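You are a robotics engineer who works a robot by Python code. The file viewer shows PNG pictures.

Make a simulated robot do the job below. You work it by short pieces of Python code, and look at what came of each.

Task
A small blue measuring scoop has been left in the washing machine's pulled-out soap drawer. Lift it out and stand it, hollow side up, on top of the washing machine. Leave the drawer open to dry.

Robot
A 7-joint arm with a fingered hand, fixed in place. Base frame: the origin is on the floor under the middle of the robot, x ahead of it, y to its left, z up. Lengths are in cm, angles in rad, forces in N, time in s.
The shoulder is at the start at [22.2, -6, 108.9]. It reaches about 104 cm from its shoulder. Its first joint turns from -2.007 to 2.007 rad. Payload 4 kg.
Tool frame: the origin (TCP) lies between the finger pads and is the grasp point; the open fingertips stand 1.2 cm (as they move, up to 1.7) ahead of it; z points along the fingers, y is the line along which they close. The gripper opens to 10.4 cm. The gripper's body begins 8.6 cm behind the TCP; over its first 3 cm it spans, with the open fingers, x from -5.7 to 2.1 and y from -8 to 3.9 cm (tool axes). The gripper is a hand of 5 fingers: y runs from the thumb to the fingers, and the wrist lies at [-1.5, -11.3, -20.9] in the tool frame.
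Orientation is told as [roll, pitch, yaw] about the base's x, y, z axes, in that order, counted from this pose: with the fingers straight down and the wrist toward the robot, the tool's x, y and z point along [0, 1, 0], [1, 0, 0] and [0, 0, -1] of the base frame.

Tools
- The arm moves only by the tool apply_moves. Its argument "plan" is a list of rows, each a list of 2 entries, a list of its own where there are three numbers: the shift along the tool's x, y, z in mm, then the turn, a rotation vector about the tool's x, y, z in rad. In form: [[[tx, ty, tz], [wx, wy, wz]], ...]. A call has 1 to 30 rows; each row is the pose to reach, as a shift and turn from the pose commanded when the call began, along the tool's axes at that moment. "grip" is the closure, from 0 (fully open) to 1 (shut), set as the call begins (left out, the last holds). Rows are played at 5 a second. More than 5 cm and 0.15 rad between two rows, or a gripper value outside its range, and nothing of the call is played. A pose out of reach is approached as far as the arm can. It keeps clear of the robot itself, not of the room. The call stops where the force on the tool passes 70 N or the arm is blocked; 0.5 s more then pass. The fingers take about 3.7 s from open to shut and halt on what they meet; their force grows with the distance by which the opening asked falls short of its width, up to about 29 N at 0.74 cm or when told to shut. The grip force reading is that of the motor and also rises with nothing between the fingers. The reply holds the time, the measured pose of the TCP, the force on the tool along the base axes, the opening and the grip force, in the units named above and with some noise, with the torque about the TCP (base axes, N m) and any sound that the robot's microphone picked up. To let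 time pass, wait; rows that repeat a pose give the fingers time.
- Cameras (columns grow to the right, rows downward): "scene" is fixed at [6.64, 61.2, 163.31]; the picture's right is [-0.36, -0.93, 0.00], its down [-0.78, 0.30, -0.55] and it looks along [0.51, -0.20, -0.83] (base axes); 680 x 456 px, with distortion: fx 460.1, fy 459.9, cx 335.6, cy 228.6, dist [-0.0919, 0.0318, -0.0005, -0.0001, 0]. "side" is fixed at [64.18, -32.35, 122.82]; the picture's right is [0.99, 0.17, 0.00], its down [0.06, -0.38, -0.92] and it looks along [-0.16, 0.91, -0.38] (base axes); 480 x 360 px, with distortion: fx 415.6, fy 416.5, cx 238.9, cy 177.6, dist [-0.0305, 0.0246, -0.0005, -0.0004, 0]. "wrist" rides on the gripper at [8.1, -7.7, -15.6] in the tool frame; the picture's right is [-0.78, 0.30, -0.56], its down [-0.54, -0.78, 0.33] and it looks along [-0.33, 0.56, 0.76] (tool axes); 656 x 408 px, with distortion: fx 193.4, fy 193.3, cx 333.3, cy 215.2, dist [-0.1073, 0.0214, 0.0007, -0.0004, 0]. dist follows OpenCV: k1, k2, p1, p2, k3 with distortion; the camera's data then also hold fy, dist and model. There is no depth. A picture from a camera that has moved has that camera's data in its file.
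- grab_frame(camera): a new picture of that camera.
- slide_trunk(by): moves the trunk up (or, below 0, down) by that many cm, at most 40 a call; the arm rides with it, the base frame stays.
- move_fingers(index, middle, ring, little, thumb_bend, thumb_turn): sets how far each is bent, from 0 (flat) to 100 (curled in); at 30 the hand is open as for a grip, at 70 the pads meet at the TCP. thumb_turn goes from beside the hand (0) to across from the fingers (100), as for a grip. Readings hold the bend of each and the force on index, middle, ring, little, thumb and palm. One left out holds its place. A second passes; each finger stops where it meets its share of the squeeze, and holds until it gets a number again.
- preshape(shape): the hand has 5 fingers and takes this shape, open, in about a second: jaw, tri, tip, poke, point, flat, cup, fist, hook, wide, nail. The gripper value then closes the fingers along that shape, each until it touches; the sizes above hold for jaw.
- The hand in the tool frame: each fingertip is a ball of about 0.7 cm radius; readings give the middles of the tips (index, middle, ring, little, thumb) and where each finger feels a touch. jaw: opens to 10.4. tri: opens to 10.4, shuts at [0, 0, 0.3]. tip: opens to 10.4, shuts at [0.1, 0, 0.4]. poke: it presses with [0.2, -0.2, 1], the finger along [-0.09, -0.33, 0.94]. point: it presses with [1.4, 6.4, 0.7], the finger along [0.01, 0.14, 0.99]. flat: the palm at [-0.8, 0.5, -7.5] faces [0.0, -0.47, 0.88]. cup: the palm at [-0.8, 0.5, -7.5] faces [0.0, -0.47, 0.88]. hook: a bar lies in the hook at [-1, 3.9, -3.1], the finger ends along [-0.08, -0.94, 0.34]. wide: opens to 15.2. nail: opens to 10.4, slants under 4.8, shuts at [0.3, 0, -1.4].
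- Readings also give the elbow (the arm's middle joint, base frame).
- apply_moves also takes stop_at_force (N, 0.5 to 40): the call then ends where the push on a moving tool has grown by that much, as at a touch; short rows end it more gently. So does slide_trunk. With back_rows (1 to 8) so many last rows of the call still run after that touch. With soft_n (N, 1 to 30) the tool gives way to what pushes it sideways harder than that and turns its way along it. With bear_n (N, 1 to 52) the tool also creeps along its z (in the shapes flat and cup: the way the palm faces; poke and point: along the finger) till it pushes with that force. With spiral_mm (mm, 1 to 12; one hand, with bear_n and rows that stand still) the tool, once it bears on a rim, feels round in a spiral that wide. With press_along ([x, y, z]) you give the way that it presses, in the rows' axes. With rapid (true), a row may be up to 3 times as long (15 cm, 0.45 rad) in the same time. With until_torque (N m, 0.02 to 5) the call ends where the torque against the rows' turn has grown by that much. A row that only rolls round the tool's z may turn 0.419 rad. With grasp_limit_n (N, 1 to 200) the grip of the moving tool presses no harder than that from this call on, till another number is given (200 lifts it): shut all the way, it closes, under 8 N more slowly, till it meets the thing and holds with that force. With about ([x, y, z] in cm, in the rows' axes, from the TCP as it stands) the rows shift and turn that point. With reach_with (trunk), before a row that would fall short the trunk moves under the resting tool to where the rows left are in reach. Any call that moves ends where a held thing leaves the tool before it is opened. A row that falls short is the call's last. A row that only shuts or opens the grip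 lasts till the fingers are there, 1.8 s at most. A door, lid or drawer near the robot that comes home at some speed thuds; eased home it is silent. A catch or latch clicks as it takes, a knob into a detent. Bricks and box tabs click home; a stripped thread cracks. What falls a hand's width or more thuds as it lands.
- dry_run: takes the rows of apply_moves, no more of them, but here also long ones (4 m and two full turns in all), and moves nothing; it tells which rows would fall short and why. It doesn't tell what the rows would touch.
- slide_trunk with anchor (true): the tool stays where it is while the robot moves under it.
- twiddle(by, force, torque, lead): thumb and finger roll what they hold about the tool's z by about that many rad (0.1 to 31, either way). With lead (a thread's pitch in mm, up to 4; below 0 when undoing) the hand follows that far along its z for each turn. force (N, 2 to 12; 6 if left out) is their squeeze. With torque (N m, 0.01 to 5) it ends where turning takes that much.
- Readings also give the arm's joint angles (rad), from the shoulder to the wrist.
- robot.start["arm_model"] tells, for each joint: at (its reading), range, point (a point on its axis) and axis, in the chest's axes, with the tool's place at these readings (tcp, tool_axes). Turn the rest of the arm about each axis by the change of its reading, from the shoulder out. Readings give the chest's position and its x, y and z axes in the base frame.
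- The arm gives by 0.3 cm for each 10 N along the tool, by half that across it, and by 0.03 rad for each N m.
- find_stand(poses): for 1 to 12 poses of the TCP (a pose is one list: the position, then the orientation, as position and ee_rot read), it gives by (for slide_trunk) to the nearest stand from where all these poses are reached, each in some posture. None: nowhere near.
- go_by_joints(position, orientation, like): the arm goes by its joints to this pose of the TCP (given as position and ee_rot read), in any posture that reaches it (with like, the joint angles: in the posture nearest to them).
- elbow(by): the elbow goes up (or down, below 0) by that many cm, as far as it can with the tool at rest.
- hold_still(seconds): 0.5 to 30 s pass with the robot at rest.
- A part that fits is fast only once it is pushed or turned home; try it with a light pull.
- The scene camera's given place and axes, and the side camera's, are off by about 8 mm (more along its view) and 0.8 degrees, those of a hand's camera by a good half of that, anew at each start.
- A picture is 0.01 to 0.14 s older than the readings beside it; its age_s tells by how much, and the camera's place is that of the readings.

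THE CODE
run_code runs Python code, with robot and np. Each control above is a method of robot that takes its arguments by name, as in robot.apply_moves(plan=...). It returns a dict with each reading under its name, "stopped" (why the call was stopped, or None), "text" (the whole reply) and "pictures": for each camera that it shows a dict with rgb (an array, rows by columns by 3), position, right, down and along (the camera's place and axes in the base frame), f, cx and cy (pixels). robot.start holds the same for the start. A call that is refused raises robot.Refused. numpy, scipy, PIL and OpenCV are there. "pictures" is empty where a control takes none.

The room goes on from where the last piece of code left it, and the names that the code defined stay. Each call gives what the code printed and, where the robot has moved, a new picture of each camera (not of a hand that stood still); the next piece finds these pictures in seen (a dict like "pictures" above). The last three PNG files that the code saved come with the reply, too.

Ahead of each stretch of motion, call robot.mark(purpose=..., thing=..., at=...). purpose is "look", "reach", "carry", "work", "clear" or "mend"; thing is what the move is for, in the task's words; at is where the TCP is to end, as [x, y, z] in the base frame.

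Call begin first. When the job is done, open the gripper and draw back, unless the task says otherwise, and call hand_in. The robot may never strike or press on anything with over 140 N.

Request:
begin()

```text
The code runs in /workdir/runs/start0.
t: 0.0
position: [71.24, 19.02, 105.48]
ee_rot: [-0.001, 0.001, 0.0]
force: [0.4, -0.4, 0.2]
torque: [0.02, -0.01, 0.01]
width: 10.37
gripper_force: 0.1
shape: jaw
bend: [30.0, 30.0, 30.0, 30.0, 30.0, 97.0]
finger forces: [0.0, 0.0, 0.1, 0.0, 0.0, 0.0]
fingertips: [[0.57, 5.79, 0.31], [-1.12, 5.94, 0.37], [-2.79, 5.92, -0.04], [-4.29, 5.72, -1.92], [-0.02, -5.96, 0.2]]
joint angles: [-1.527, 0.52, -1.229, 2.077, 0.656, 0.325, -0.072]
elbow: [26.72, 16.03, 144.85]
trunk travel left (down, up): [-62.4, 28.6]
chest position: [22.23, 0.03, 108.94]
chest axes: [[1.0, 0.0, -0.0008], [0.0, 1.0, -0.0004], [0.0008, 0.0004, 1.0]]
at 0 s; pictures: scene, wrist, side
```

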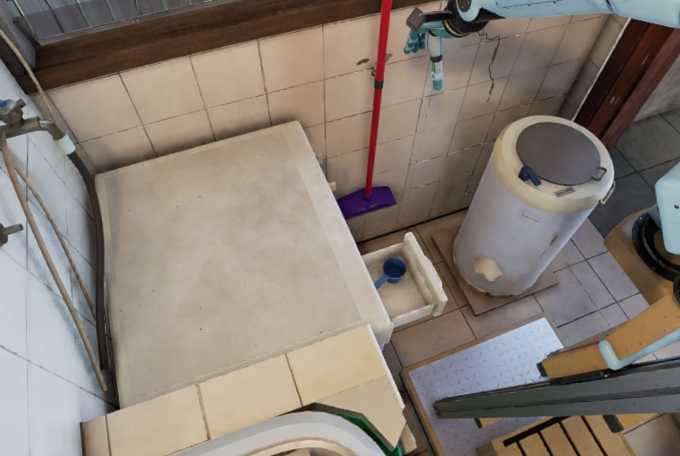

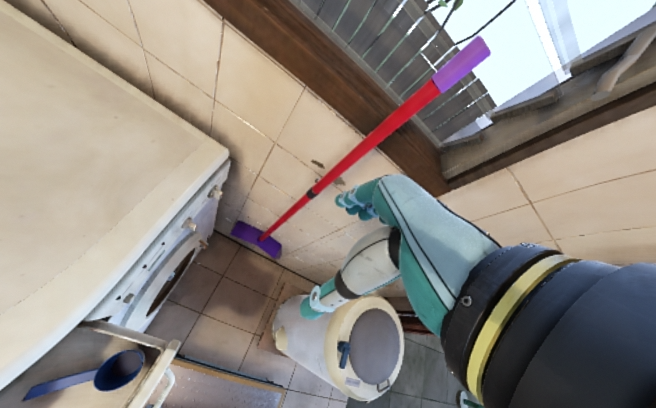

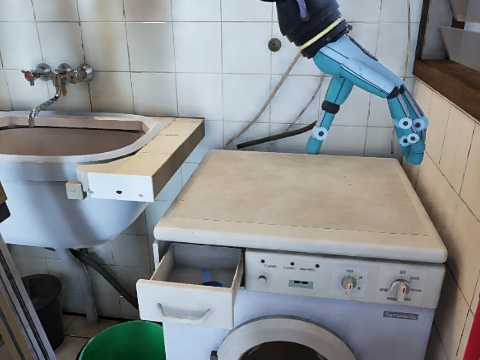

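```python
import cv2, numpy as np
from PIL import Image
S=robot.start
print({k:v for k,v in S.items() if k not in('pictures','text')})
P=S['pictures']
for k,v in P.items():
    print(k,{a:b for a,b in v.items() if a!='rgb'})
def crop(p,box,s,name):
    im=Image.fromarray(np.asarray(p['rgb']).astype(np.uint8)).crop(box)
    im=im.resize((im.width*s,im.height*s),Image.BICUBIC); im.save(name)
crop(P['scene'],(340,215,460,345),8,'a.png')
crop(P['wrist'],(0,290,200,408),6,'b.png')
crop(P['side'],(120,225,270,345),7,'c.png')
```

```text
{'stopped': None, 't': 0.0, 'position': [71.24, 19.02, 105.48], 'ee_rot': [-0.001, 0.001, 0.0], 'force': [0.4, -0.4, 0.2], 'torque': [0.02, -0.01, 0.01], 'width': 10.37, 'gripper_force': 0.1, 'shape': 'jaw', 'bend': [30.0, 30.0, 30.0, 30.0, 30.0, 97.0], 'finger forces': [0.0, 0.0, 0.1, 0.0, 0.0, 0.0], 'fingertips': [[0.57, 5.79, 0.31], [-1.12, 5.94, 0.37], [-2.79, 5.92, -0.04], [-4.29, 5.72, -1.92], [-0.02, -5.96, 0.2]], 'joint angles': [-1.527, 0.52, -1.229, 2.077, 0.656, 0.325, -0.072], 'elbow': [26.72, 16.03, 144.85], 'trunk travel left (down, up)': [-62.4, 28.6], 'chest position': [22.23, 0.03, 108.94], 'chest axes': [[1.0, 0.0, -0.0008], [0.0, 1.0, -0.0004], [0.0008, 0.0004, 1.0]], 'arm_model': {'at': [-1.52769, 0.52098, -1.22924, 2.07642, 0.65694, 0.32393, -0.07086], 'range': [[-1.95477, 1.95477], [-0.31416, 2.70526], [-2.56563, 2.56563], [0.03491, 2.56563], [-2.86234, 2.86234], [-2.00713, 2.00713], [-3.00197, 3.00197]], 'point': [[-0.08, -6.04, -9.95], [-0.09, -6.04, 0.05], [0.18, 0.28, 11.09], [4.62, 16.03, 36.17], [16.46, 17.99, 32.09], [37.54, 17.42, 17.63], [41.76, 17.42, 12.04]], 'axis': [[0.0008, 0.0004, -1.0], [-0.9991, 0.0431, -0.0008], [0.0208, 0.4969, 0.8676], [-0.2991, 0.8311, -0.4689], [0.8245, -0.0222, -0.5654], [0.0565, 0.9975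, 0.0432], [0.6025, 0.0004, -0.7981]], 'slides': [False, False, False, False, False, False, False], 'tcp': [48.91, 18.93, -3.28], 'tool_axes': [[-0.0001, 1.0, 0.0005], [1.0, 0.0001, 0.0008], [0.0008, 0.0005, -1.0]]}}
scene {'position': array([  6.64,  61.2 , 163.31]), 'right': array([-0.3551, -0.9348,  0.    ]), 'down': array([-0.7804,  0.2964, -0.5506]), 'along': array([ 0.5148, -0.1955, -0.8347]), 'f': 460.1, 'cx': 335.6, 'cy': 228.6, 'fy': 459.9, 'dist': array([-0.0919,  0.0318, -0.0005, -0.0001,  0.    ]), 'model': 'radial', 'age_s': 0.065}
wrist {'position': array([ 63.47,  27.22, 120.9 ]), 'right': array([ 0.2951, -0.7753,  0.5584]), 'down': array([-0.7765, -0.5351, -0.3326]), 'along': array([ 0.5566, -0.3355, -0.7601]), 'f': 193.4, 'cx': 333.3, 'cy': 215.2, 'fy': 193.3, 'dist': array([-0.1073,  0.0214,  0.0007, -0.0004,  0.    ]), 'model': 'radial', 'age_s': 0.04}
side {'position': array([ 64.18, -32.35, 122.82]), 'right': array([0.9856, 0.1688, 0.    ]), 'down': array([ 0.0645, -0.3767, -0.9241]), 'along': array([-0.156 ,  0.9108, -0.3821]), 'f': 415.6, 'cx': 238.9, 'cy': 177.6, 'fy': 416.5, 'dist': array([-0.0305,  0.0246, -0.0005, -0.0004,  0.    ]), 'model': 'radial', 'age_s': 0.085}
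at 0 s; pictures: a.png, b.png, c.png
```

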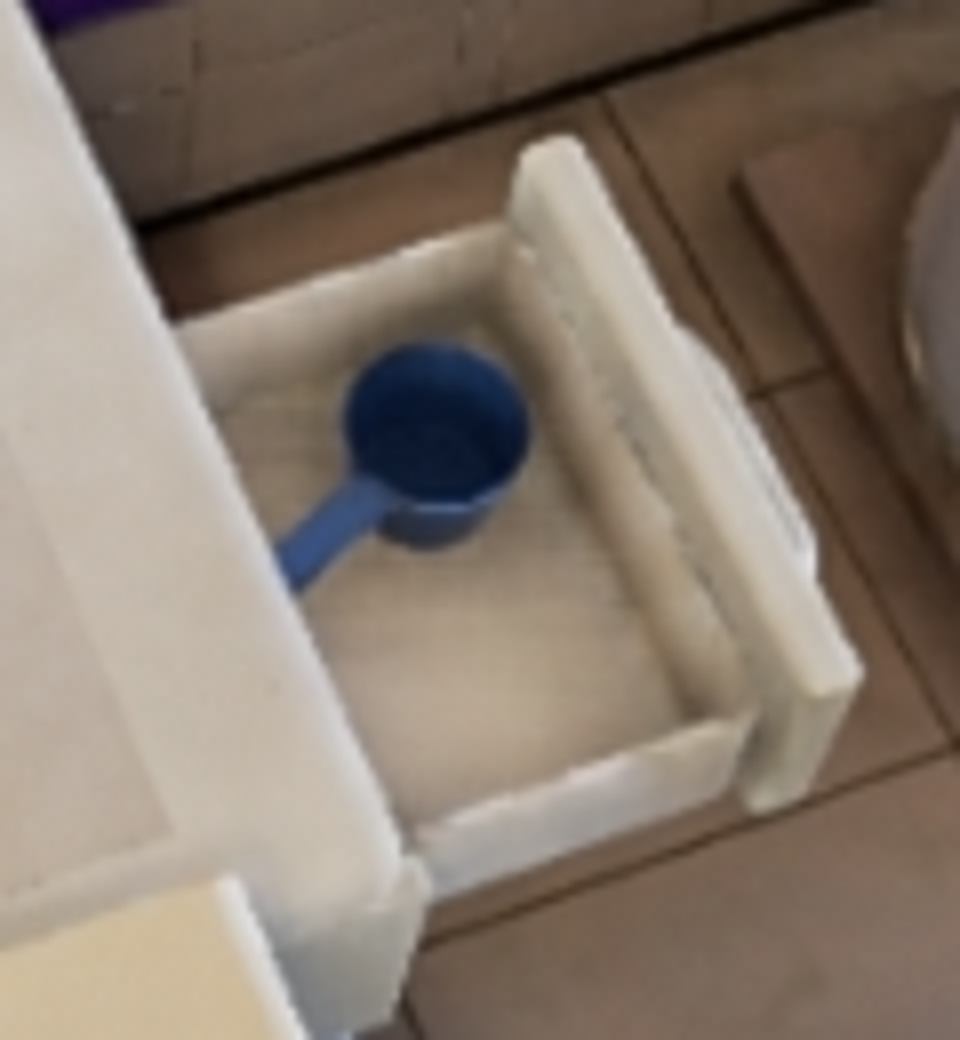

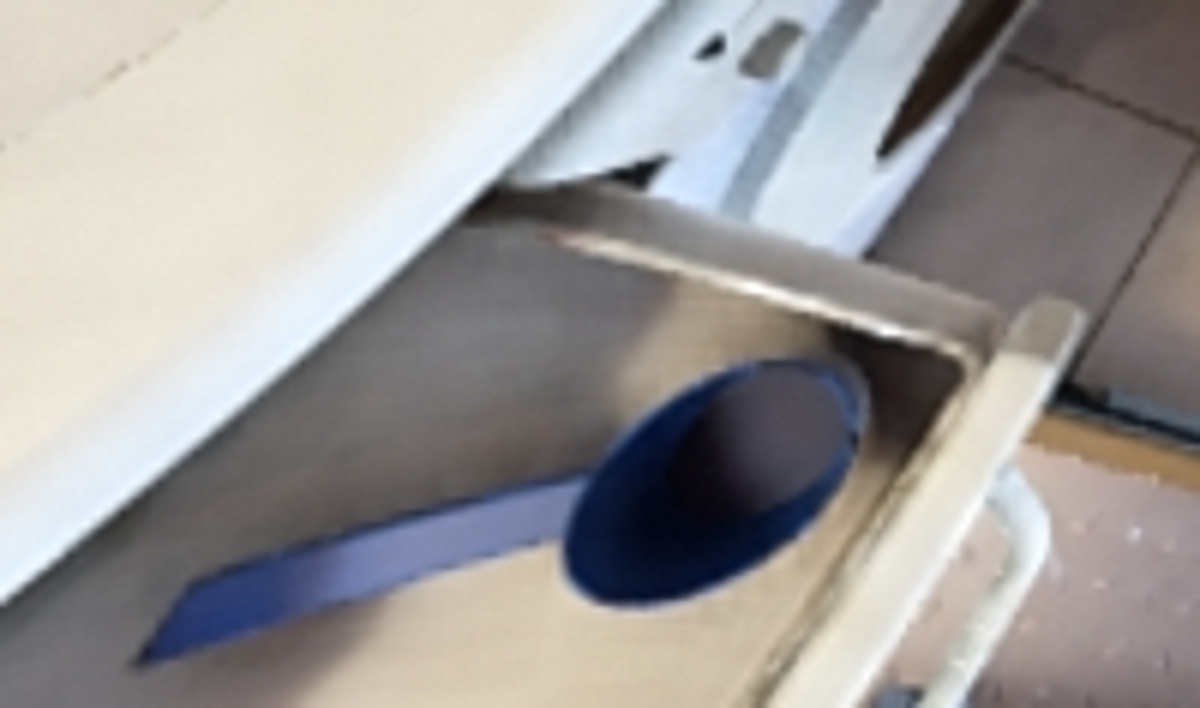

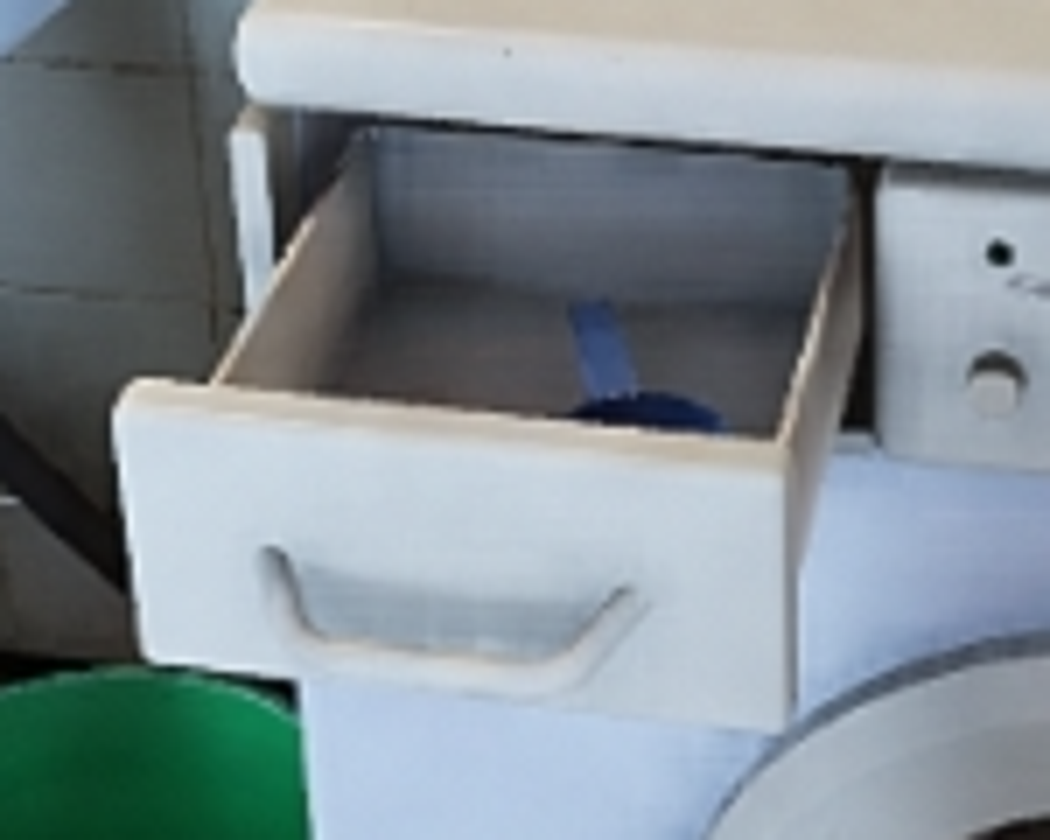

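```python
def K(p): return np.array([[p['f'],0,p['cx']],[0,p.get('fy',p['f']),p['cy']],[0,0,1.]])
def Rm(p): return np.array([p['right'],p['down'],p['along']])
def ray(p,uv):
    x=cv2.undistortPointsIter(np.array([[uv]],float),K(p),np.array(p['dist'],float),None,None,(3,100,1e-9))[0,0]
    d=Rm(p).T@np.array([x[0],x[1],1]); return np.array(p['position'],float),d/np.linalg.norm(d)
def proj(p,X):
    X=np.atleast_2d(np.array(X,float)); c=(X-p['position'])@Rm(p).T
    return cv2.projectPoints(c,np.zeros(3),np.zeros(3),K(p),np.array(p['dist'],float))[0][:,0]
def tri(*obs):
    A=np.zeros((3,3));b=np.zeros(3);rs=[ray(p,uv) for p,uv in obs]
    for o,d in rs:
        M=np.eye(3)-np.outer(d,d);A+=M;b+=M@o
    X=np.linalg.solve(A,b)
    return X.round(2),[round(float(np.linalg.norm(np.cross(X-o,d))),2) for o,d in rs]
def atz(p,uv,z):
    o,d=ray(p,uv); return (o+d*(z-o[2])/d[2]).round(2)
def un(box,s): return lambda u,v:(box[0]+(u+.5)/s-.5,box[1]+(v+.5)/s-.5)
a=un((340,215),8);b=un((0,290),6);c=un((120,225),7)
sc,wr,sd=P['scene'],P['wrist'],P['side']
print('cup centre',tri((sc,a(437,425)),(wr,b(722,480))))
print('handle root',tri((sc,a(375,487)),(wr,b(575,505)),(sd,c(612,395))))
print('handle end',tri((wr,b(163,625)),(sd,c(590,305))))
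print('front panel top right end',tri((sc,a(550,145)),(wr,b(1035,345)),(sd,c(785,452))))
print('front panel top left end',tri((sc,a(838,680)),(sd,c(125,392))))
print('left wall meets front',tri((sc,a(750,712)),(sd,c(215,382))))
print('machine front right corner',tri((sc,(298,122)),(wr,(228,150)),(sd,(445,250))))
print('machine front left corner',tri((sc,a(385,860)),(sd,c(255,15))))
print('machine back right corner',tri((sc,(96,176)),(sd,(397,158))))
for z in (78,80,82,84,86,88): print(z, atz(sc,a(437,425),z),atz(wr,b(722,480),z))
```

```text
cup centre (array([48.62, 31.36, 71.74]), [0.27, 0.27])
handle root (array([47.17, 33.82, 72.23]), [0.12, 0.85, 0.78])
handle end (array([45.29, 38.34, 71.97]), [0.69, 0.69])
front panel top right end (array([53.5 , 26.36, 76.72]), [0.43, 0.99, 0.69])
front panel top left end (array([35.57, 26.17, 76.78]), [0.13, 0.13])
left wall meets front (array([36.51, 28.42, 75.41]), [0.38, 0.38])
machine front right corner (array([91.07, 39.39, 80.95]), [0.14, 0.1, 0.13])
machine front left corner (array([34.24, 39.99, 80.16]), [0.05, 0.05])
machine back right corner (array([91.04, 89.73, 81.35]), [0.19, 0.19])
78 [45.64 33.18 78.  ] [50.63 31.04 78.  ]
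80 [44.72 33.84 80.  ] [51.23 30.86 80.  ]
82 [43.81 34.49 82.  ] [51.83 30.68 82.  ]
84 [42.89 35.15 84.  ] [52.42 30.5  84.  ]
86 [41.98 35.81 86.  ] [53.02 30.32 86.  ]
88 [41.07 36.47 88.  ] [53.62 30.15 88.  ]
at 0 s; pictures: none, as the robot has not moved
```

```python
def ortho(p,z,xr=(30,60),yr=(20,46),s=30,grid=True):
    xs=np.arange(xr[0],xr[1],1/s);ys=np.arange(yr[1],yr[0],-1/s)
    X,Y=np.meshgrid(xs,ys);pts=np.c_[X.ravel(),Y.ravel(),np.full(X.size,z)]
    uv=proj(p,pts).reshape(*X.shape,2).astype(np.float32)
    im=cv2.remap(np.asarray(p['rgb']).astype(np.uint8),uv[...,0],uv[...,1],cv2.INTER_CUBIC)
    if grid:
        ov=im.copy()
        for x in range(int(xr[0]),int(xr[1]),2):
            cv2.line(ov,(int((x-xr[0])*s),0),(int((x-xr[0])*s),im.shape[0]),(255,0,0),1);cv2.putText(im,str(x),(int((x-xr[0])*s)+2,12),0,.4,(255,255,0),1);cv2.putText(ov,str(x),(int((x-xr[0])*s)+2,12),0,.4,(255,255,0),1)
        for y in range(int(yr[0]),int(yr[1]),2):
            cv2.line(ov,(0,int((yr[1]-y)*s)),(im.shape[1],int((yr[1]-y)*s)),(255,0,0),1);cv2.putText(im,str(y),(2,int((yr[1]-y)*s)-2),0,.4,(255,255,0),1);cv2.putText(ov,str(y),(2,int((yr[1]-y)*s)-2),0,.4,(255,255,0),1)
        im=cv2.addWeighted(im,.7,ov,.3,0)
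    return im
def avg(cam,n=5):
    fs=[robot.grab_frame(camera=cam)['pictures'][cam] for i in range(n)]
    p=dict(fs[0]);p['rgb']=np.mean([f['rgb'] for f in fs],0).round().astype(np.uint8)
    for k in('position','right','down','along'): p[k]=np.mean([f[k] for f in fs],0)
    return p
sc0,wr0,sd0=avg('scene'),avg('wrist'),avg('side')
Image.fromarray(np.hstack([ortho(sc0,72),ortho(wr0,72)])).save('a.png')
Image.fromarray(np.hstack([ortho(sc0,76),ortho(wr0,76)])).save('b.png')
crop(sd0,(250,0,450,180),5,'c.png')
```

```text
at 0 s; pictures: a.png, b.png, c.png
```

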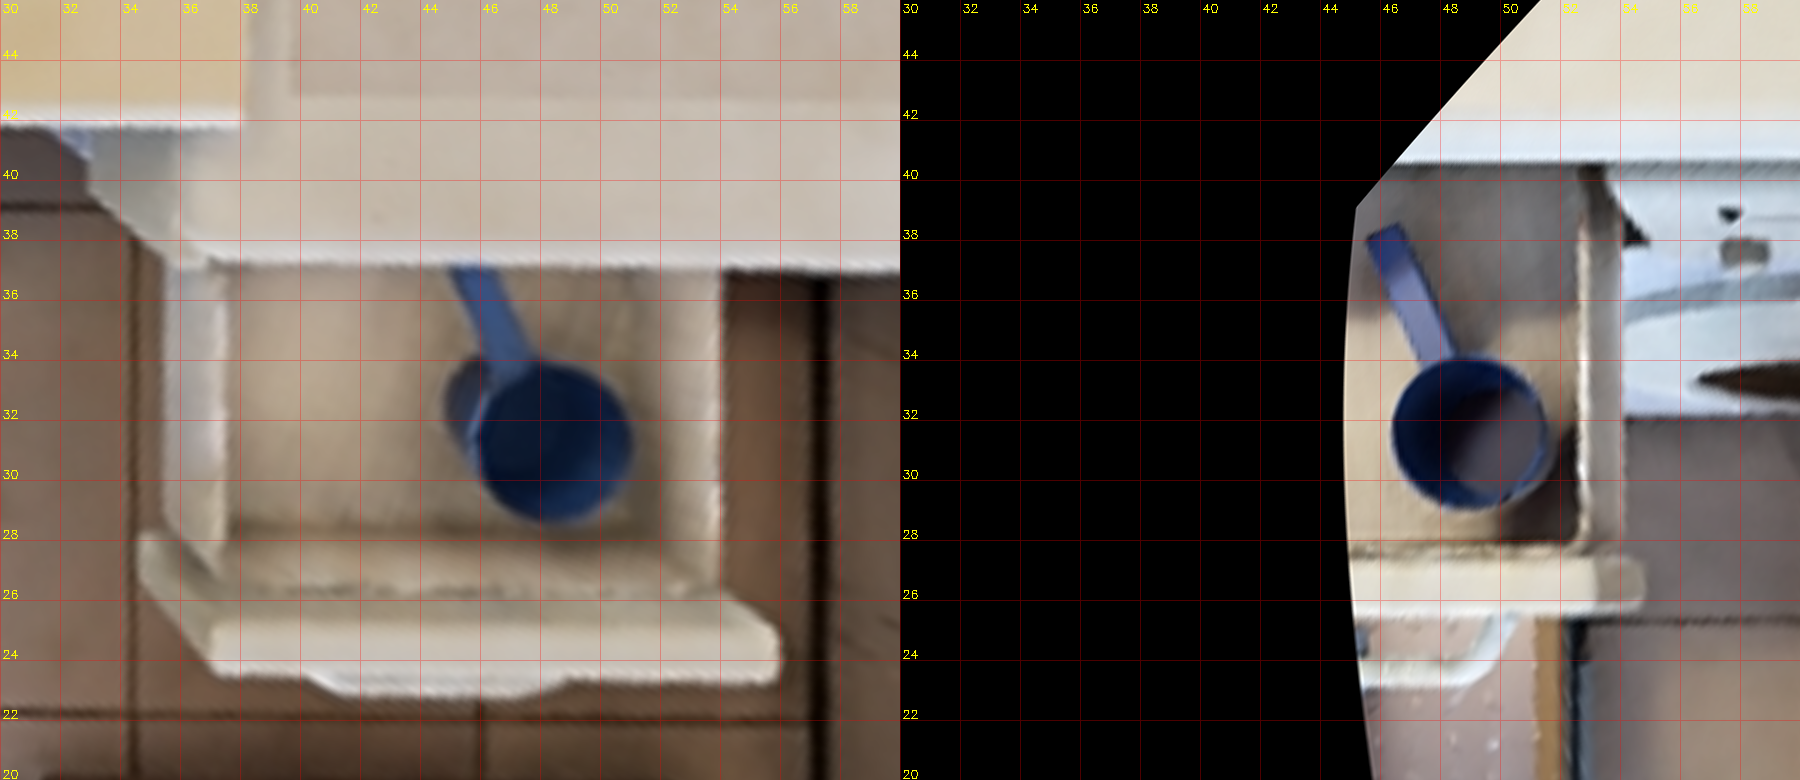

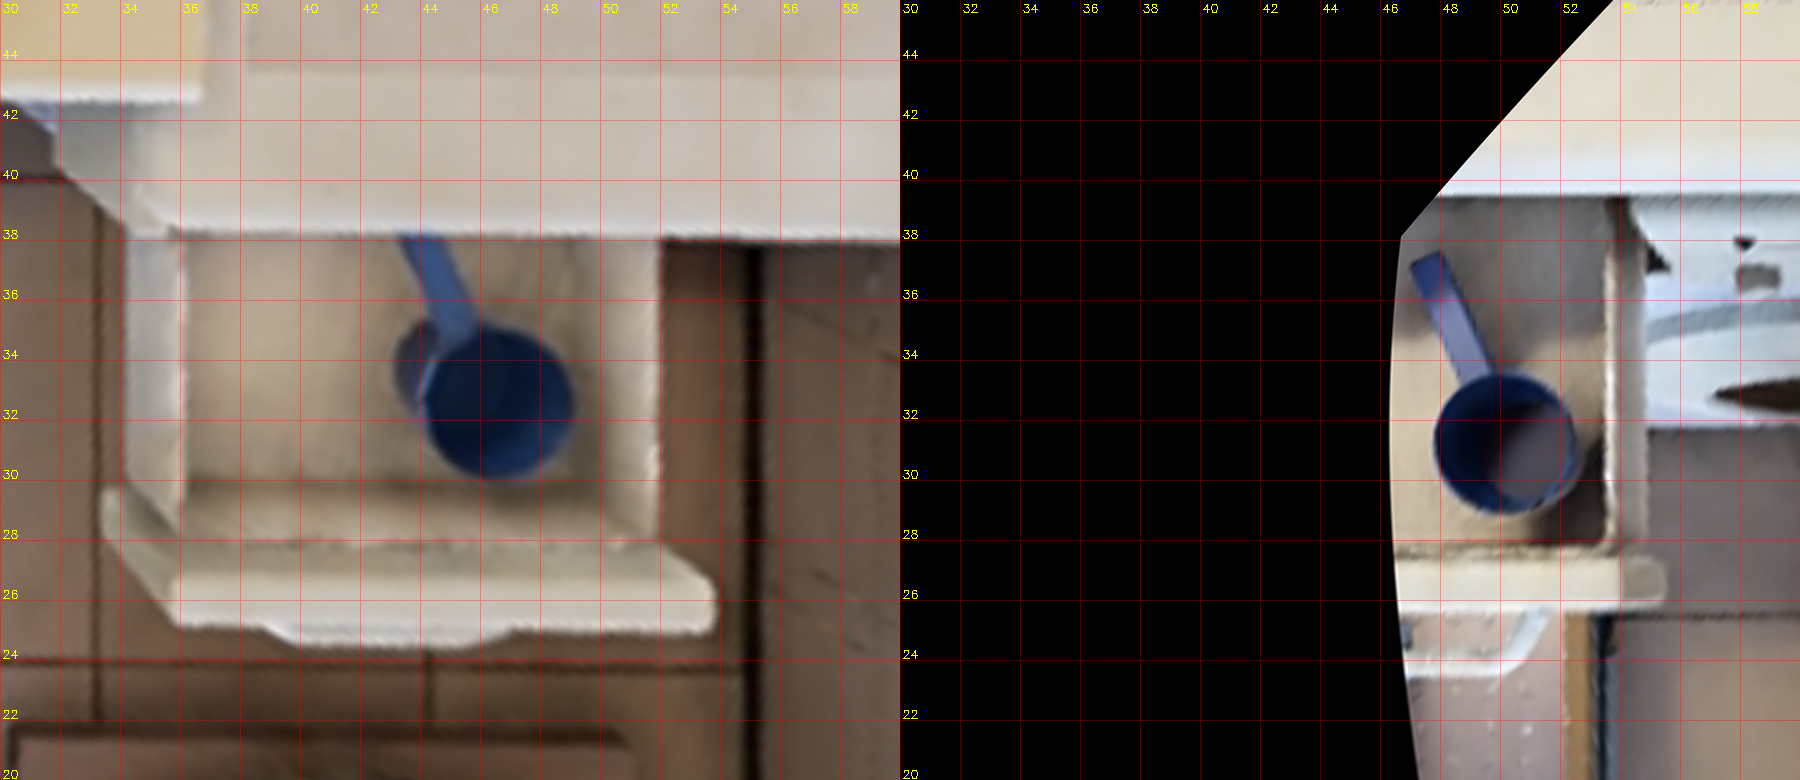

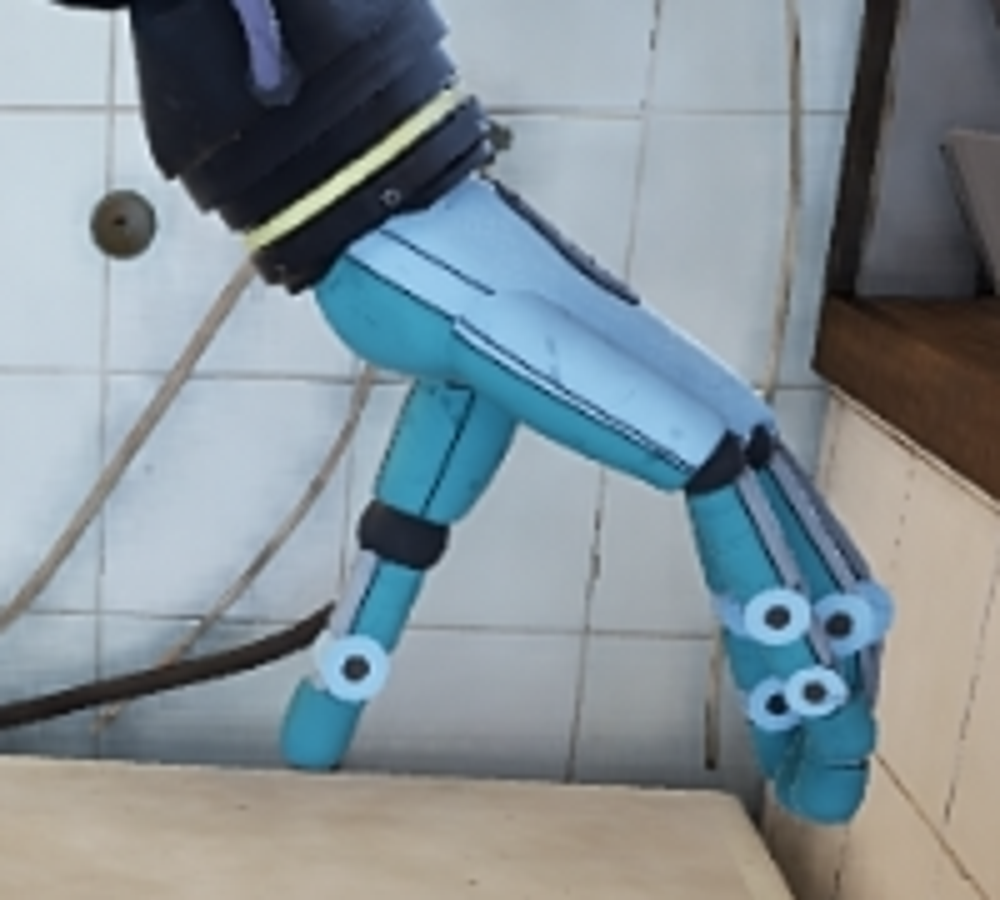

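```python
from scipy.spatial.transform import Rotation as Rot
R0=np.array([[0,1,0],[1,0,0],[0,0,-1.]]).T
def Rof(e): return Rot.from_euler('xyz',e).as_matrix()@R0
print('ledge corner',tri((sc,(369,325)),(sd,(153,176))))
print('ledge back',tri((sc,(82,422)),(sd,(204,119))))
def draw(p,pts,box,s,col=(255,0,0),im=None):
    if im is None:
        im=Image.fromarray(np.asarray(p['rgb']).astype(np.uint8)).crop(box); im=np.array(im.resize((im.width*s,im.height*s),Image.BICUBIC))
    for u,v in proj(p,pts):
        cv2.circle(im,(int(round((u-box[0]+.5)*s-.5)),int(round((v-box[1]+.5)*s-.5))),3,col,-1)
    return im
def tips(r): return np.array(r['position'])+np.array(r['fingertips'])@Rof(r['ee_rot']).T
T=tips(S)
Image.fromarray(draw(sc0,T,(390,0,500,110),8)).save('a.png')
Image.fromarray(draw(sd0,T,(290,80,440,180),7)).save('b.png')
Image.fromarray(draw(wr0,T,(280,160,440,340),5)).save('c.png')
def rows(p0,Ra,poses):
    return [[list(map(float,Ra.T@(np.array(p)-p0)*10)),list(map(float,Rot.from_matrix(Ra.T@R).as_rotvec()))] for p,R in poses]
pc=np.array(S['position']);Rc=Rof(S['ee_rot'])
Rg=Rof([0,0,0.4])
print(robot.dry_run(plan=rows(pc,Rc,[([47.2,33,86],Rg),([47.2,35,71.5],Rg),([47.2,34,88],Rg),([58,54,88],Rg),([58,54,84],Rg)]))['text'])
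```

```text
ledge corner (array([32.07, 45.55, 89.16]), [0.12, 0.12])
ledge back (array([31.89, 93.11, 89.79]), [0.5, 0.5])
every row is in reach
fingertips at the last pose, as now bent (base frame): [[63.1, 56.8, 83.8], [63.8, 55.3, 83.7], [64.5, 53.7, 84.1], [64.9, 52.2, 86.0], [52.5, 51.7, 83.8]]
at 0 s; pictures: scene, wrist, side, a.png, b.png, c.png
```

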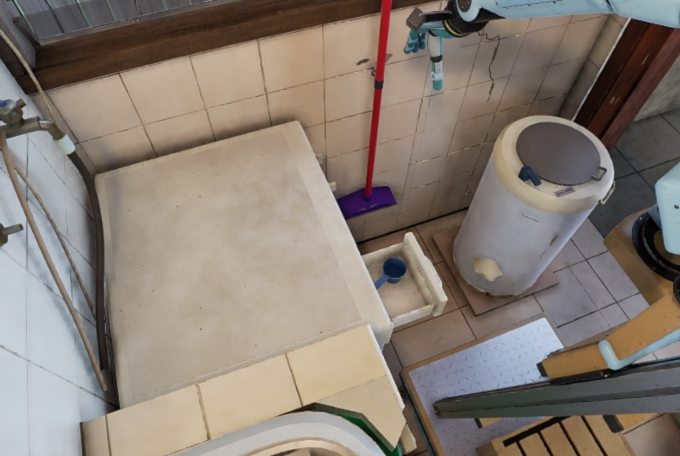

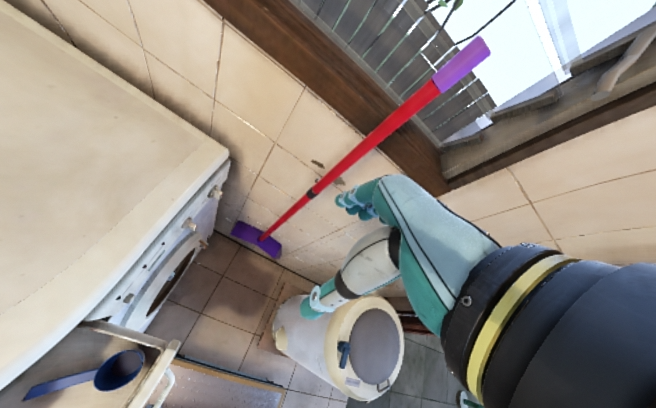

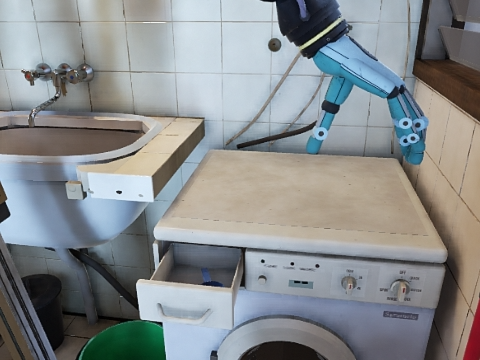

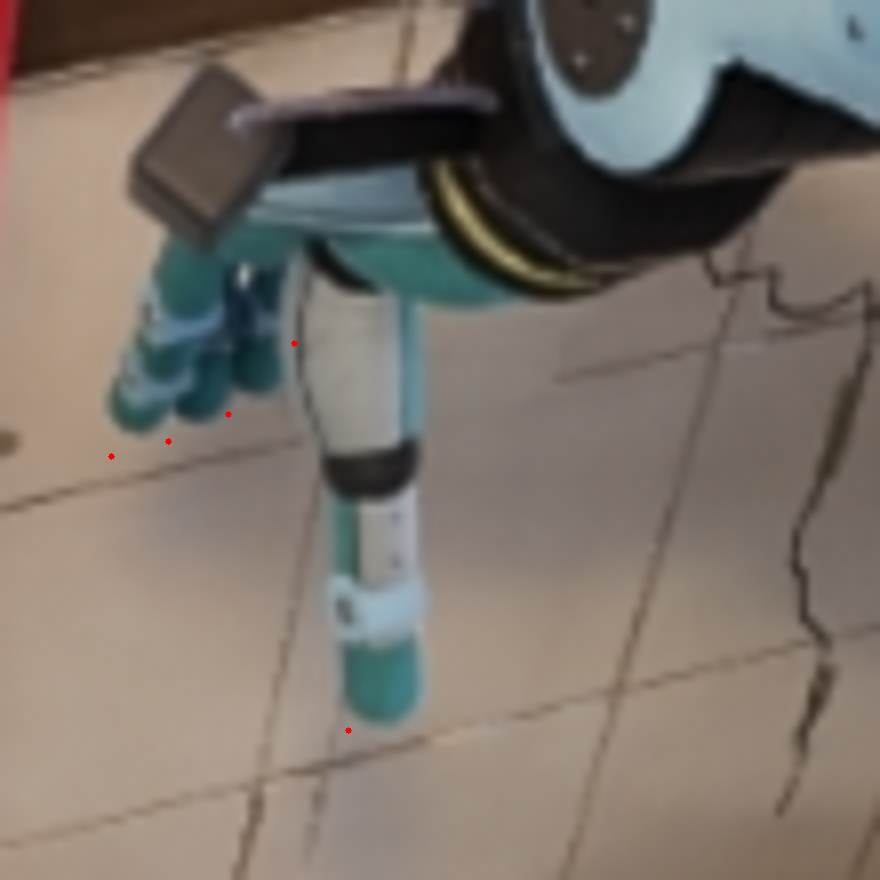

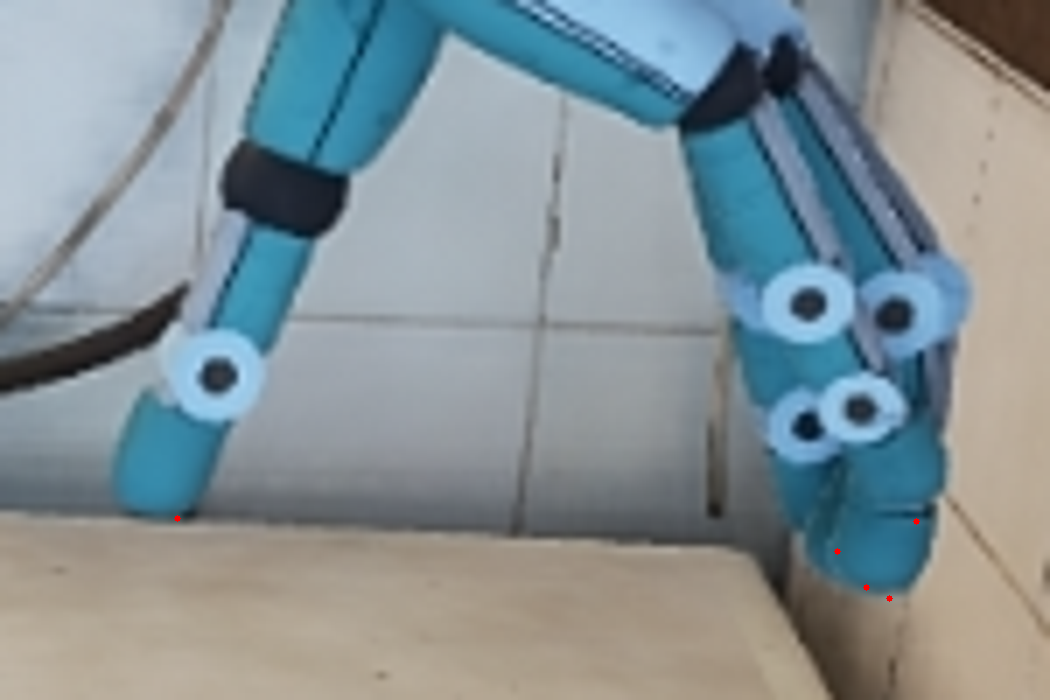

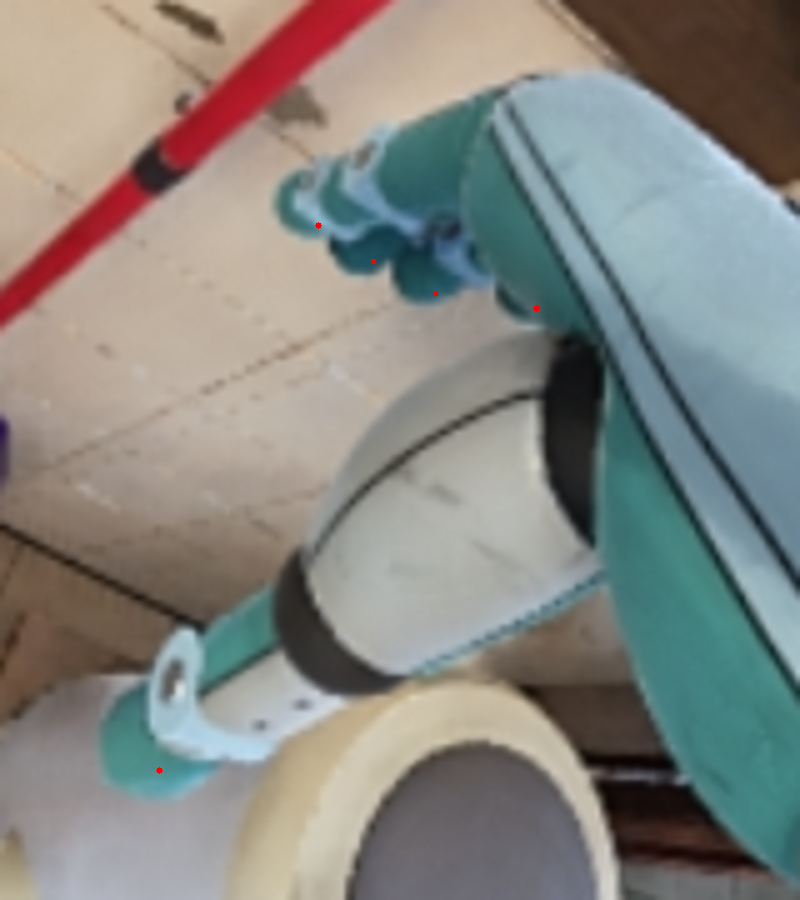

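```python
crop(sc0,(380,150,680,456),4,'a.png')
crop(sd0,(0,150,170,360),5,'b.png')
crop(sc0,(380,0,680,150),4,'c.png')
for uv in [(435,408),(680,385),(680,410),(680,360)]:
    print(uv,[tuple(atz(sc0,uv,z)) for z in (0,40,80,100,120)])
for uv in [(0,240),(52,360),(0,290),(25,360)]:
    o,d=ray(sd0,uv);print(uv,[tuple((o+d*(y-o[1])/d[1]).round(1)) for y in (0,10,20,30,40)])
```

```text
(435, 408) [(np.float64(26.26), np.float64(17.27), np.float64(0.0)), (np.float64(21.45), np.float64(28.03), np.float64(40.0)), (np.float64(16.65), np.float64(38.79), np.float64(80.0)), (np.float64(14.25), np.float64(44.17), np.float64(100.0)), (np.float64(11.84), np.float64(49.55), np.float64(120.0))]
(680, 385) [(np.float64(-0.58), np.float64(-69.62), np.float64(0.0)), (np.float64(1.19), np.float64(-37.58), np.float64(40.0)), (np.float64(2.96), np.float64(-5.54), np.float64(80.0)), (np.float64(3.84), np.float64(10.48), np.float64(100.0)), (np.float64(4.72), np.float64(26.51), np.float64(120.0))]
(680, 410) [(np.float64(-7.44), np.float64(-63.28), np.float64(0.0)), (np.float64(-3.99), np.float64(-32.79), np.float64(40.0)), (np.float64(-0.54), np.float64(-2.3), np.float64(80.0)), (np.float64(1.18), np.float64(12.94), np.float64(100.0)), (np.float64(2.91), np.float64(28.19), np.float64(120.0))]
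(680, 360) [(np.float64(6.66), np.float64(-76.36), np.float64(0.0)), (np.float64(6.66), np.float64(-42.67), np.float64(40.0)), (np.float64(6.65), np.float64(-8.97), np.float64(80.0)), (np.float64(6.65), np.float64(7.87), np.float64(100.0)), (np.float64(6.65), np.float64(24.72), np.float64(120.0))]
(0, 240) [(np.float64(33.5), np.float64(0.0), np.float64(100.5)), (np.float64(24.0), np.float64(10.0), np.float64(93.6)), (np.float64(14.5), np.float64(20.0), np.float64(86.7)), (np.float64(5.1), np.float64(30.0), np.float64(79.8)), (np.float64(-4.4), np.float64(40.0), np.float64(72.9))]
(52, 360) [(np.float64(36.4), np.float64(0.0), np.float64(84.5)), (np.float64(27.8), np.float64(10.0), np.float64(72.7)), (np.float64(19.2), np.float64(20.0), np.float64(60.9)), (np.float64(10.6), np.float64(30.0), np.float64(49.0)), (np.float64(2.0), np.float64(40.0), np.float64(37.2))]
(0, 290) [(np.float64(31.9), np.float64(0.0), np.float64(94.0)), (np.float64(21.9), np.float64(10.0), np.float64(85.0)), (np.float64(11.9), np.float64(20.0), np.float64(76.1)), (np.float64(1.9), np.float64(30.0), np.float64(67.2)), (np.float64(-8.1), np.float64(40.0), np.float64(58.3))]
(25, 360) [(np.float64(32.7), np.float64(0.0), np.float64(83.9)), (np.float64(23.0), np.float64(10.0), np.float64(71.8)), (np.float64(13.2), np.float64(20.0), np.float64(59.8)), (np.float64(3.5), np.float64(30.0), np.float64(47.7)), (np.float64(-6.2), np.float64(40.0), np.float64(35.7))]
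at 0 s; pictures: a.png, b.png, c.png
```

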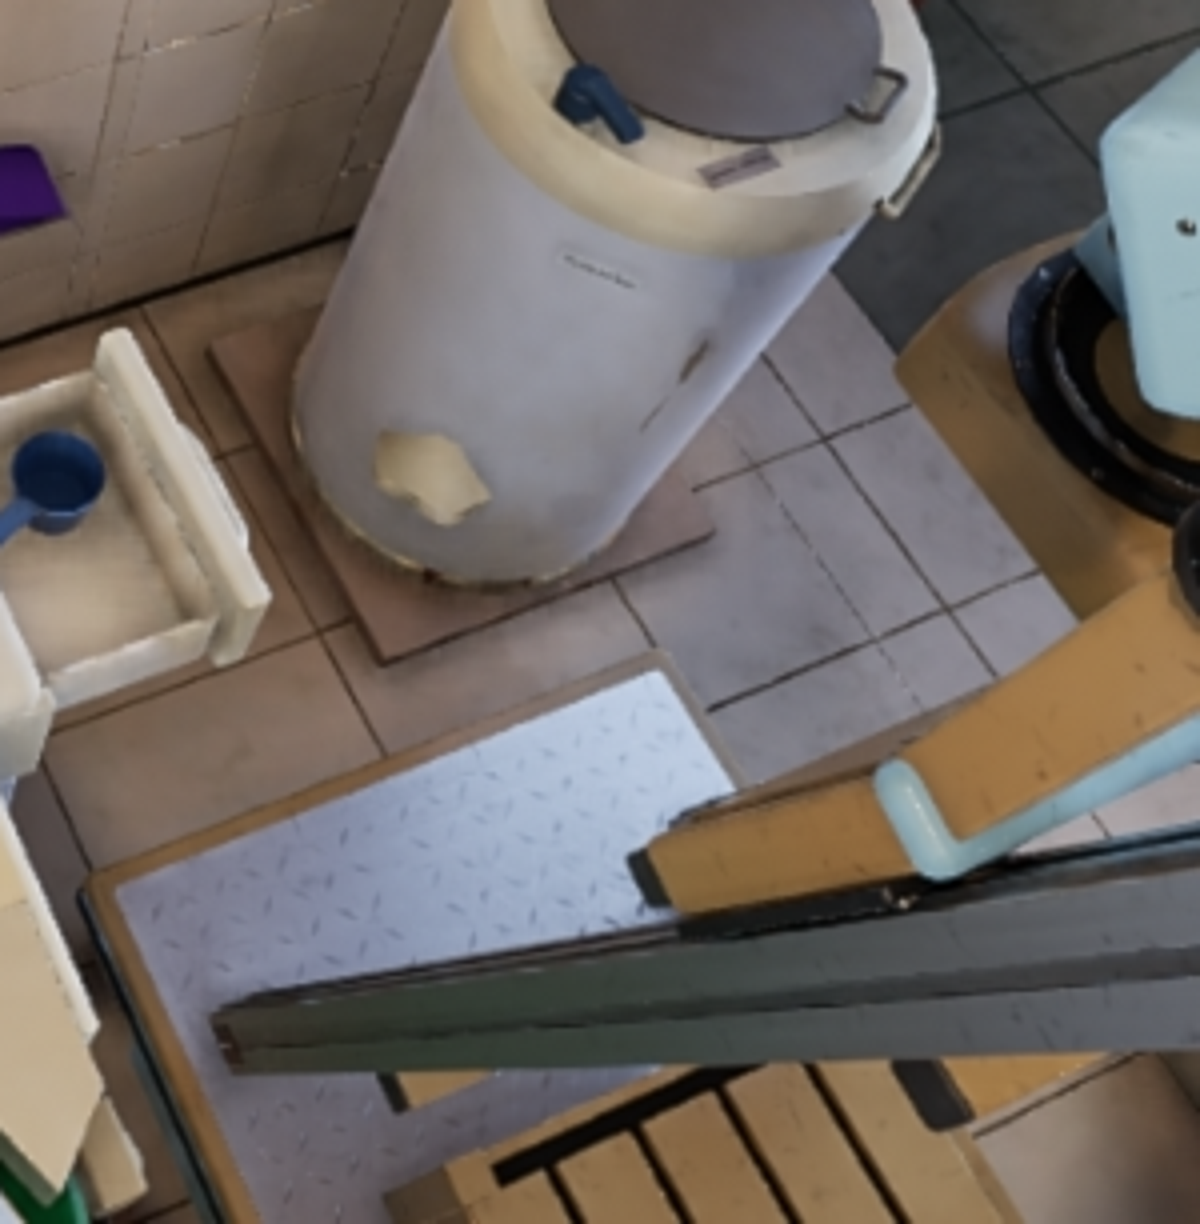

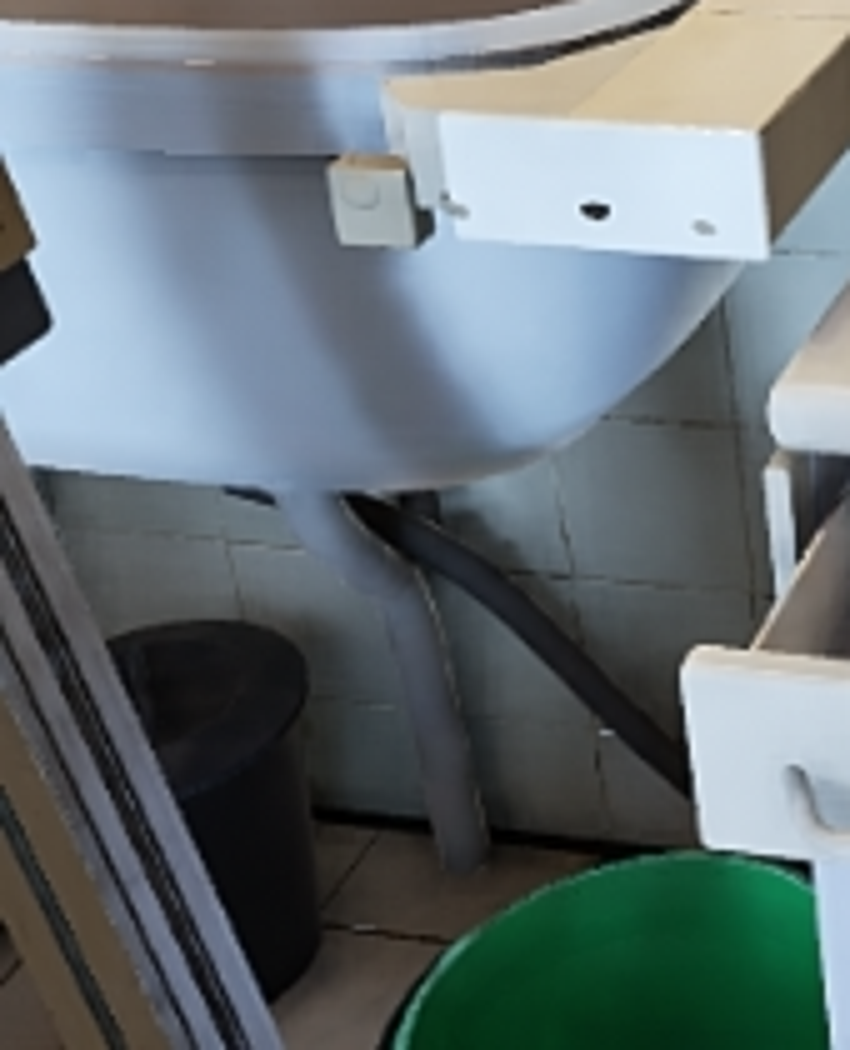

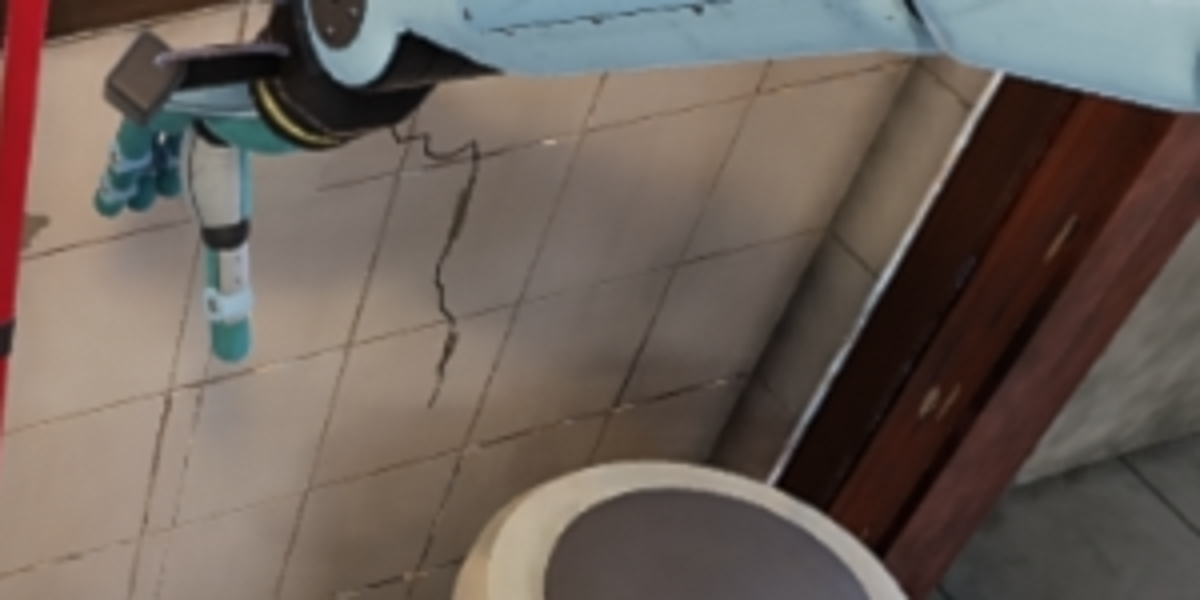

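```python
from scipy.spatial.transform import Slerp
from scipy.interpolate import CubicSpline
cur={'p':np.array(S['position'],float),'R':Rof([0,0,0])}
def path(p1,R1,n,ctrl=()):
    pts=[cur['p']]+[np.array(q,float) for q in ctrl]+[np.array(p1,float)]
    sl=Slerp([0,1],Rot.from_matrix([cur['R'],R1]));out=[]
    for i in range(1,n+1):
        t=i/n;s=t*t*(3-2*t);q=pts
        while len(q)>1:q=[(1-s)*q[j]+s*q[j+1] for j in range(len(q)-1)]
        out.append((q[0],sl(s).as_matrix()))
    return out
def go(p1,R1,n,ctrl=(),**kw):
    r=robot.apply_moves(plan=rows(cur['p'],cur['R'],path(p1,R1,n,ctrl)),**kw)
    if r['stopped']: cur['p']=np.array(r['position'],float);cur['R']=Rof(r['ee_rot'])
    else: cur['p']=np.array(p1,float);cur['R']=R1
    print(r['text']);return r
robot.mark(purpose='reach',thing='blue measuring scoop',at=[47.4,34.2,83.0])
r=robot.preshape(shape='tip');print(r['text'])
r1=go([47.4,34.2,83.0],Rof([0,0,0.4]),16,ctrl=[[47.4,33.5,98]],grip=0.68)
sc1,wr1,sd1=avg('scene'),avg('wrist'),avg('side')
```

```text
t: 0.9
position: [71.25, 19.05, 105.54]
ee_rot: [-0.001, 0.003, 0.0]
force: [-0.7, 0.1, 0.6]
torque: [-0.02, 0.01, 0.03]
width: 10.32
gripper_force: 0.1
shape: tip
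bend: [31.0, 90.0, 94.0, 92.0, 30.0, 97.0]
finger forces: [0.0, 0.0, 0.0, 0.1, 0.0, 0.0]
fingertips: [[0.11, 5.79, 0.36], [-0.92, -0.29, -4.33], [-2.51, -0.7, -5.35], [-3.7, -0.84, -5.43], [-0.02, -5.96, 0.2]]
joint angles: [-1.529, 0.52, -1.23, 2.077, 0.656, 0.325, -0.07]
elbow: [26.72, 16.03, 144.85]
trunk travel left (down, up): [-62.4, 28.6]
chest position: [22.23, 0.03, 108.94]
chest axes: [[1.0, 0.0, -0.0008], [0.0, 1.0, -0.0004], [0.0008, 0.0004, 1.0]]
t: 8.7
position: [47.3, 34.1, 82.93]
ee_rot: [-0.007, 0.001, 0.399]
force: [0.1, -0.1, 0.5]
torque: [0.03, 0.02, 0.0]
width: 3.47
gripper_force: 0.1
shape: tip
bend: [57.0, 93.0, 95.0, 96.0, 57.0, 100.0]
finger forces: [0.0, 0.0, 0.0, 0.1, 0.1, 0.1]
fingertips: [[0.1, 2.38, 0.42], [-0.91, -0.34, -4.75], [-2.56, -0.7, -5.48], [-3.58, -0.73, -6.19], [-0.01, -2.44, 0.32]]
joint angles: [-0.857, 0.661, 0.34, 2.368, -2.124, 0.716, 2.752]
elbow: [40.17, 16.78, 140.09]
joints allow a turn about the tool's z of: [3.491, -4.363]
trunk travel left (down, up): [-62.4, 28.6]
chest position: [22.3, 0.06, 108.83]
chest axes: [[1.0, 0.0, -0.0008], [0.0, 1.0, -0.0005], [0.0008, 0.0005, 1.0]]
at 9 s; pictures: scene, wrist, side
```

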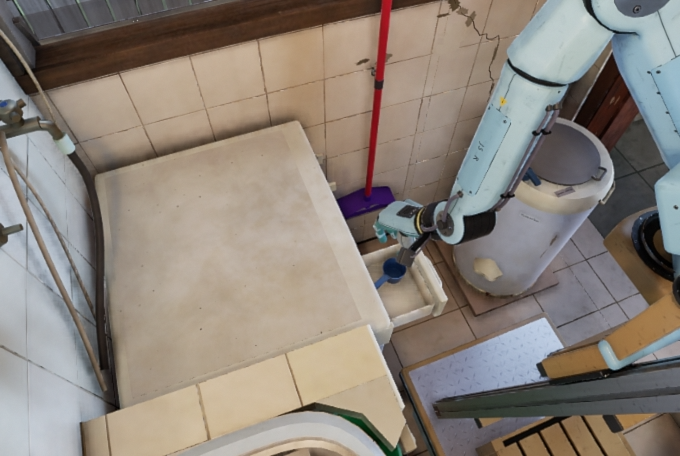

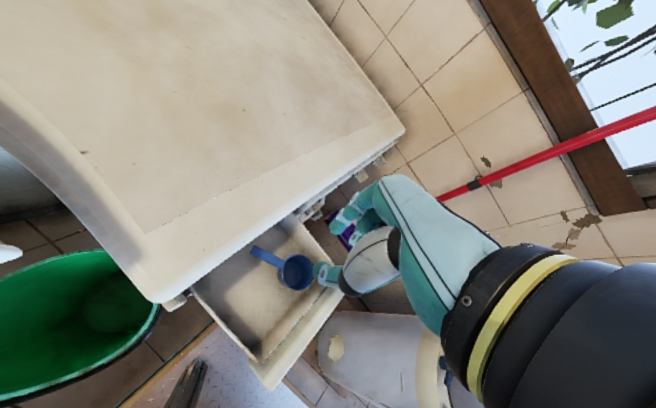

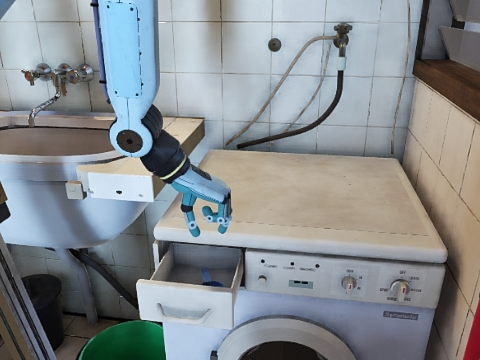

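```python
T=tips(r1)
Image.fromarray(draw(wr1,T[[0,4]],(230,200,370,310),9)).save('a.png')
Image.fromarray(draw(sd1,T[[0,4]],(160,185,260,295),9)).save('b.png')
Image.fromarray(draw(sc1,T[[0,4]],(355,195,445,295),10)).save('c.png')
print({k:v for k,v in wr1.items() if k!='rgb'})
```

```text
{'position': array([36.97, 38.73, 98.49]), 'right': array([ 0.5738, -0.5985,  0.559 ]), 'down': array([-0.5078, -0.7955, -0.3305]), 'along': array([ 0.6426, -0.0943, -0.7604]), 'f': 193.4, 'cx': 333.3, 'cy': 215.2, 'fy': 193.3, 'dist': array([-0.1073,  0.0214,  0.0007, -0.0004,  0.    ]), 'model': 'radial', 'age_s': 0.053}
at 9 s; pictures: a.png, b.png, c.png
```

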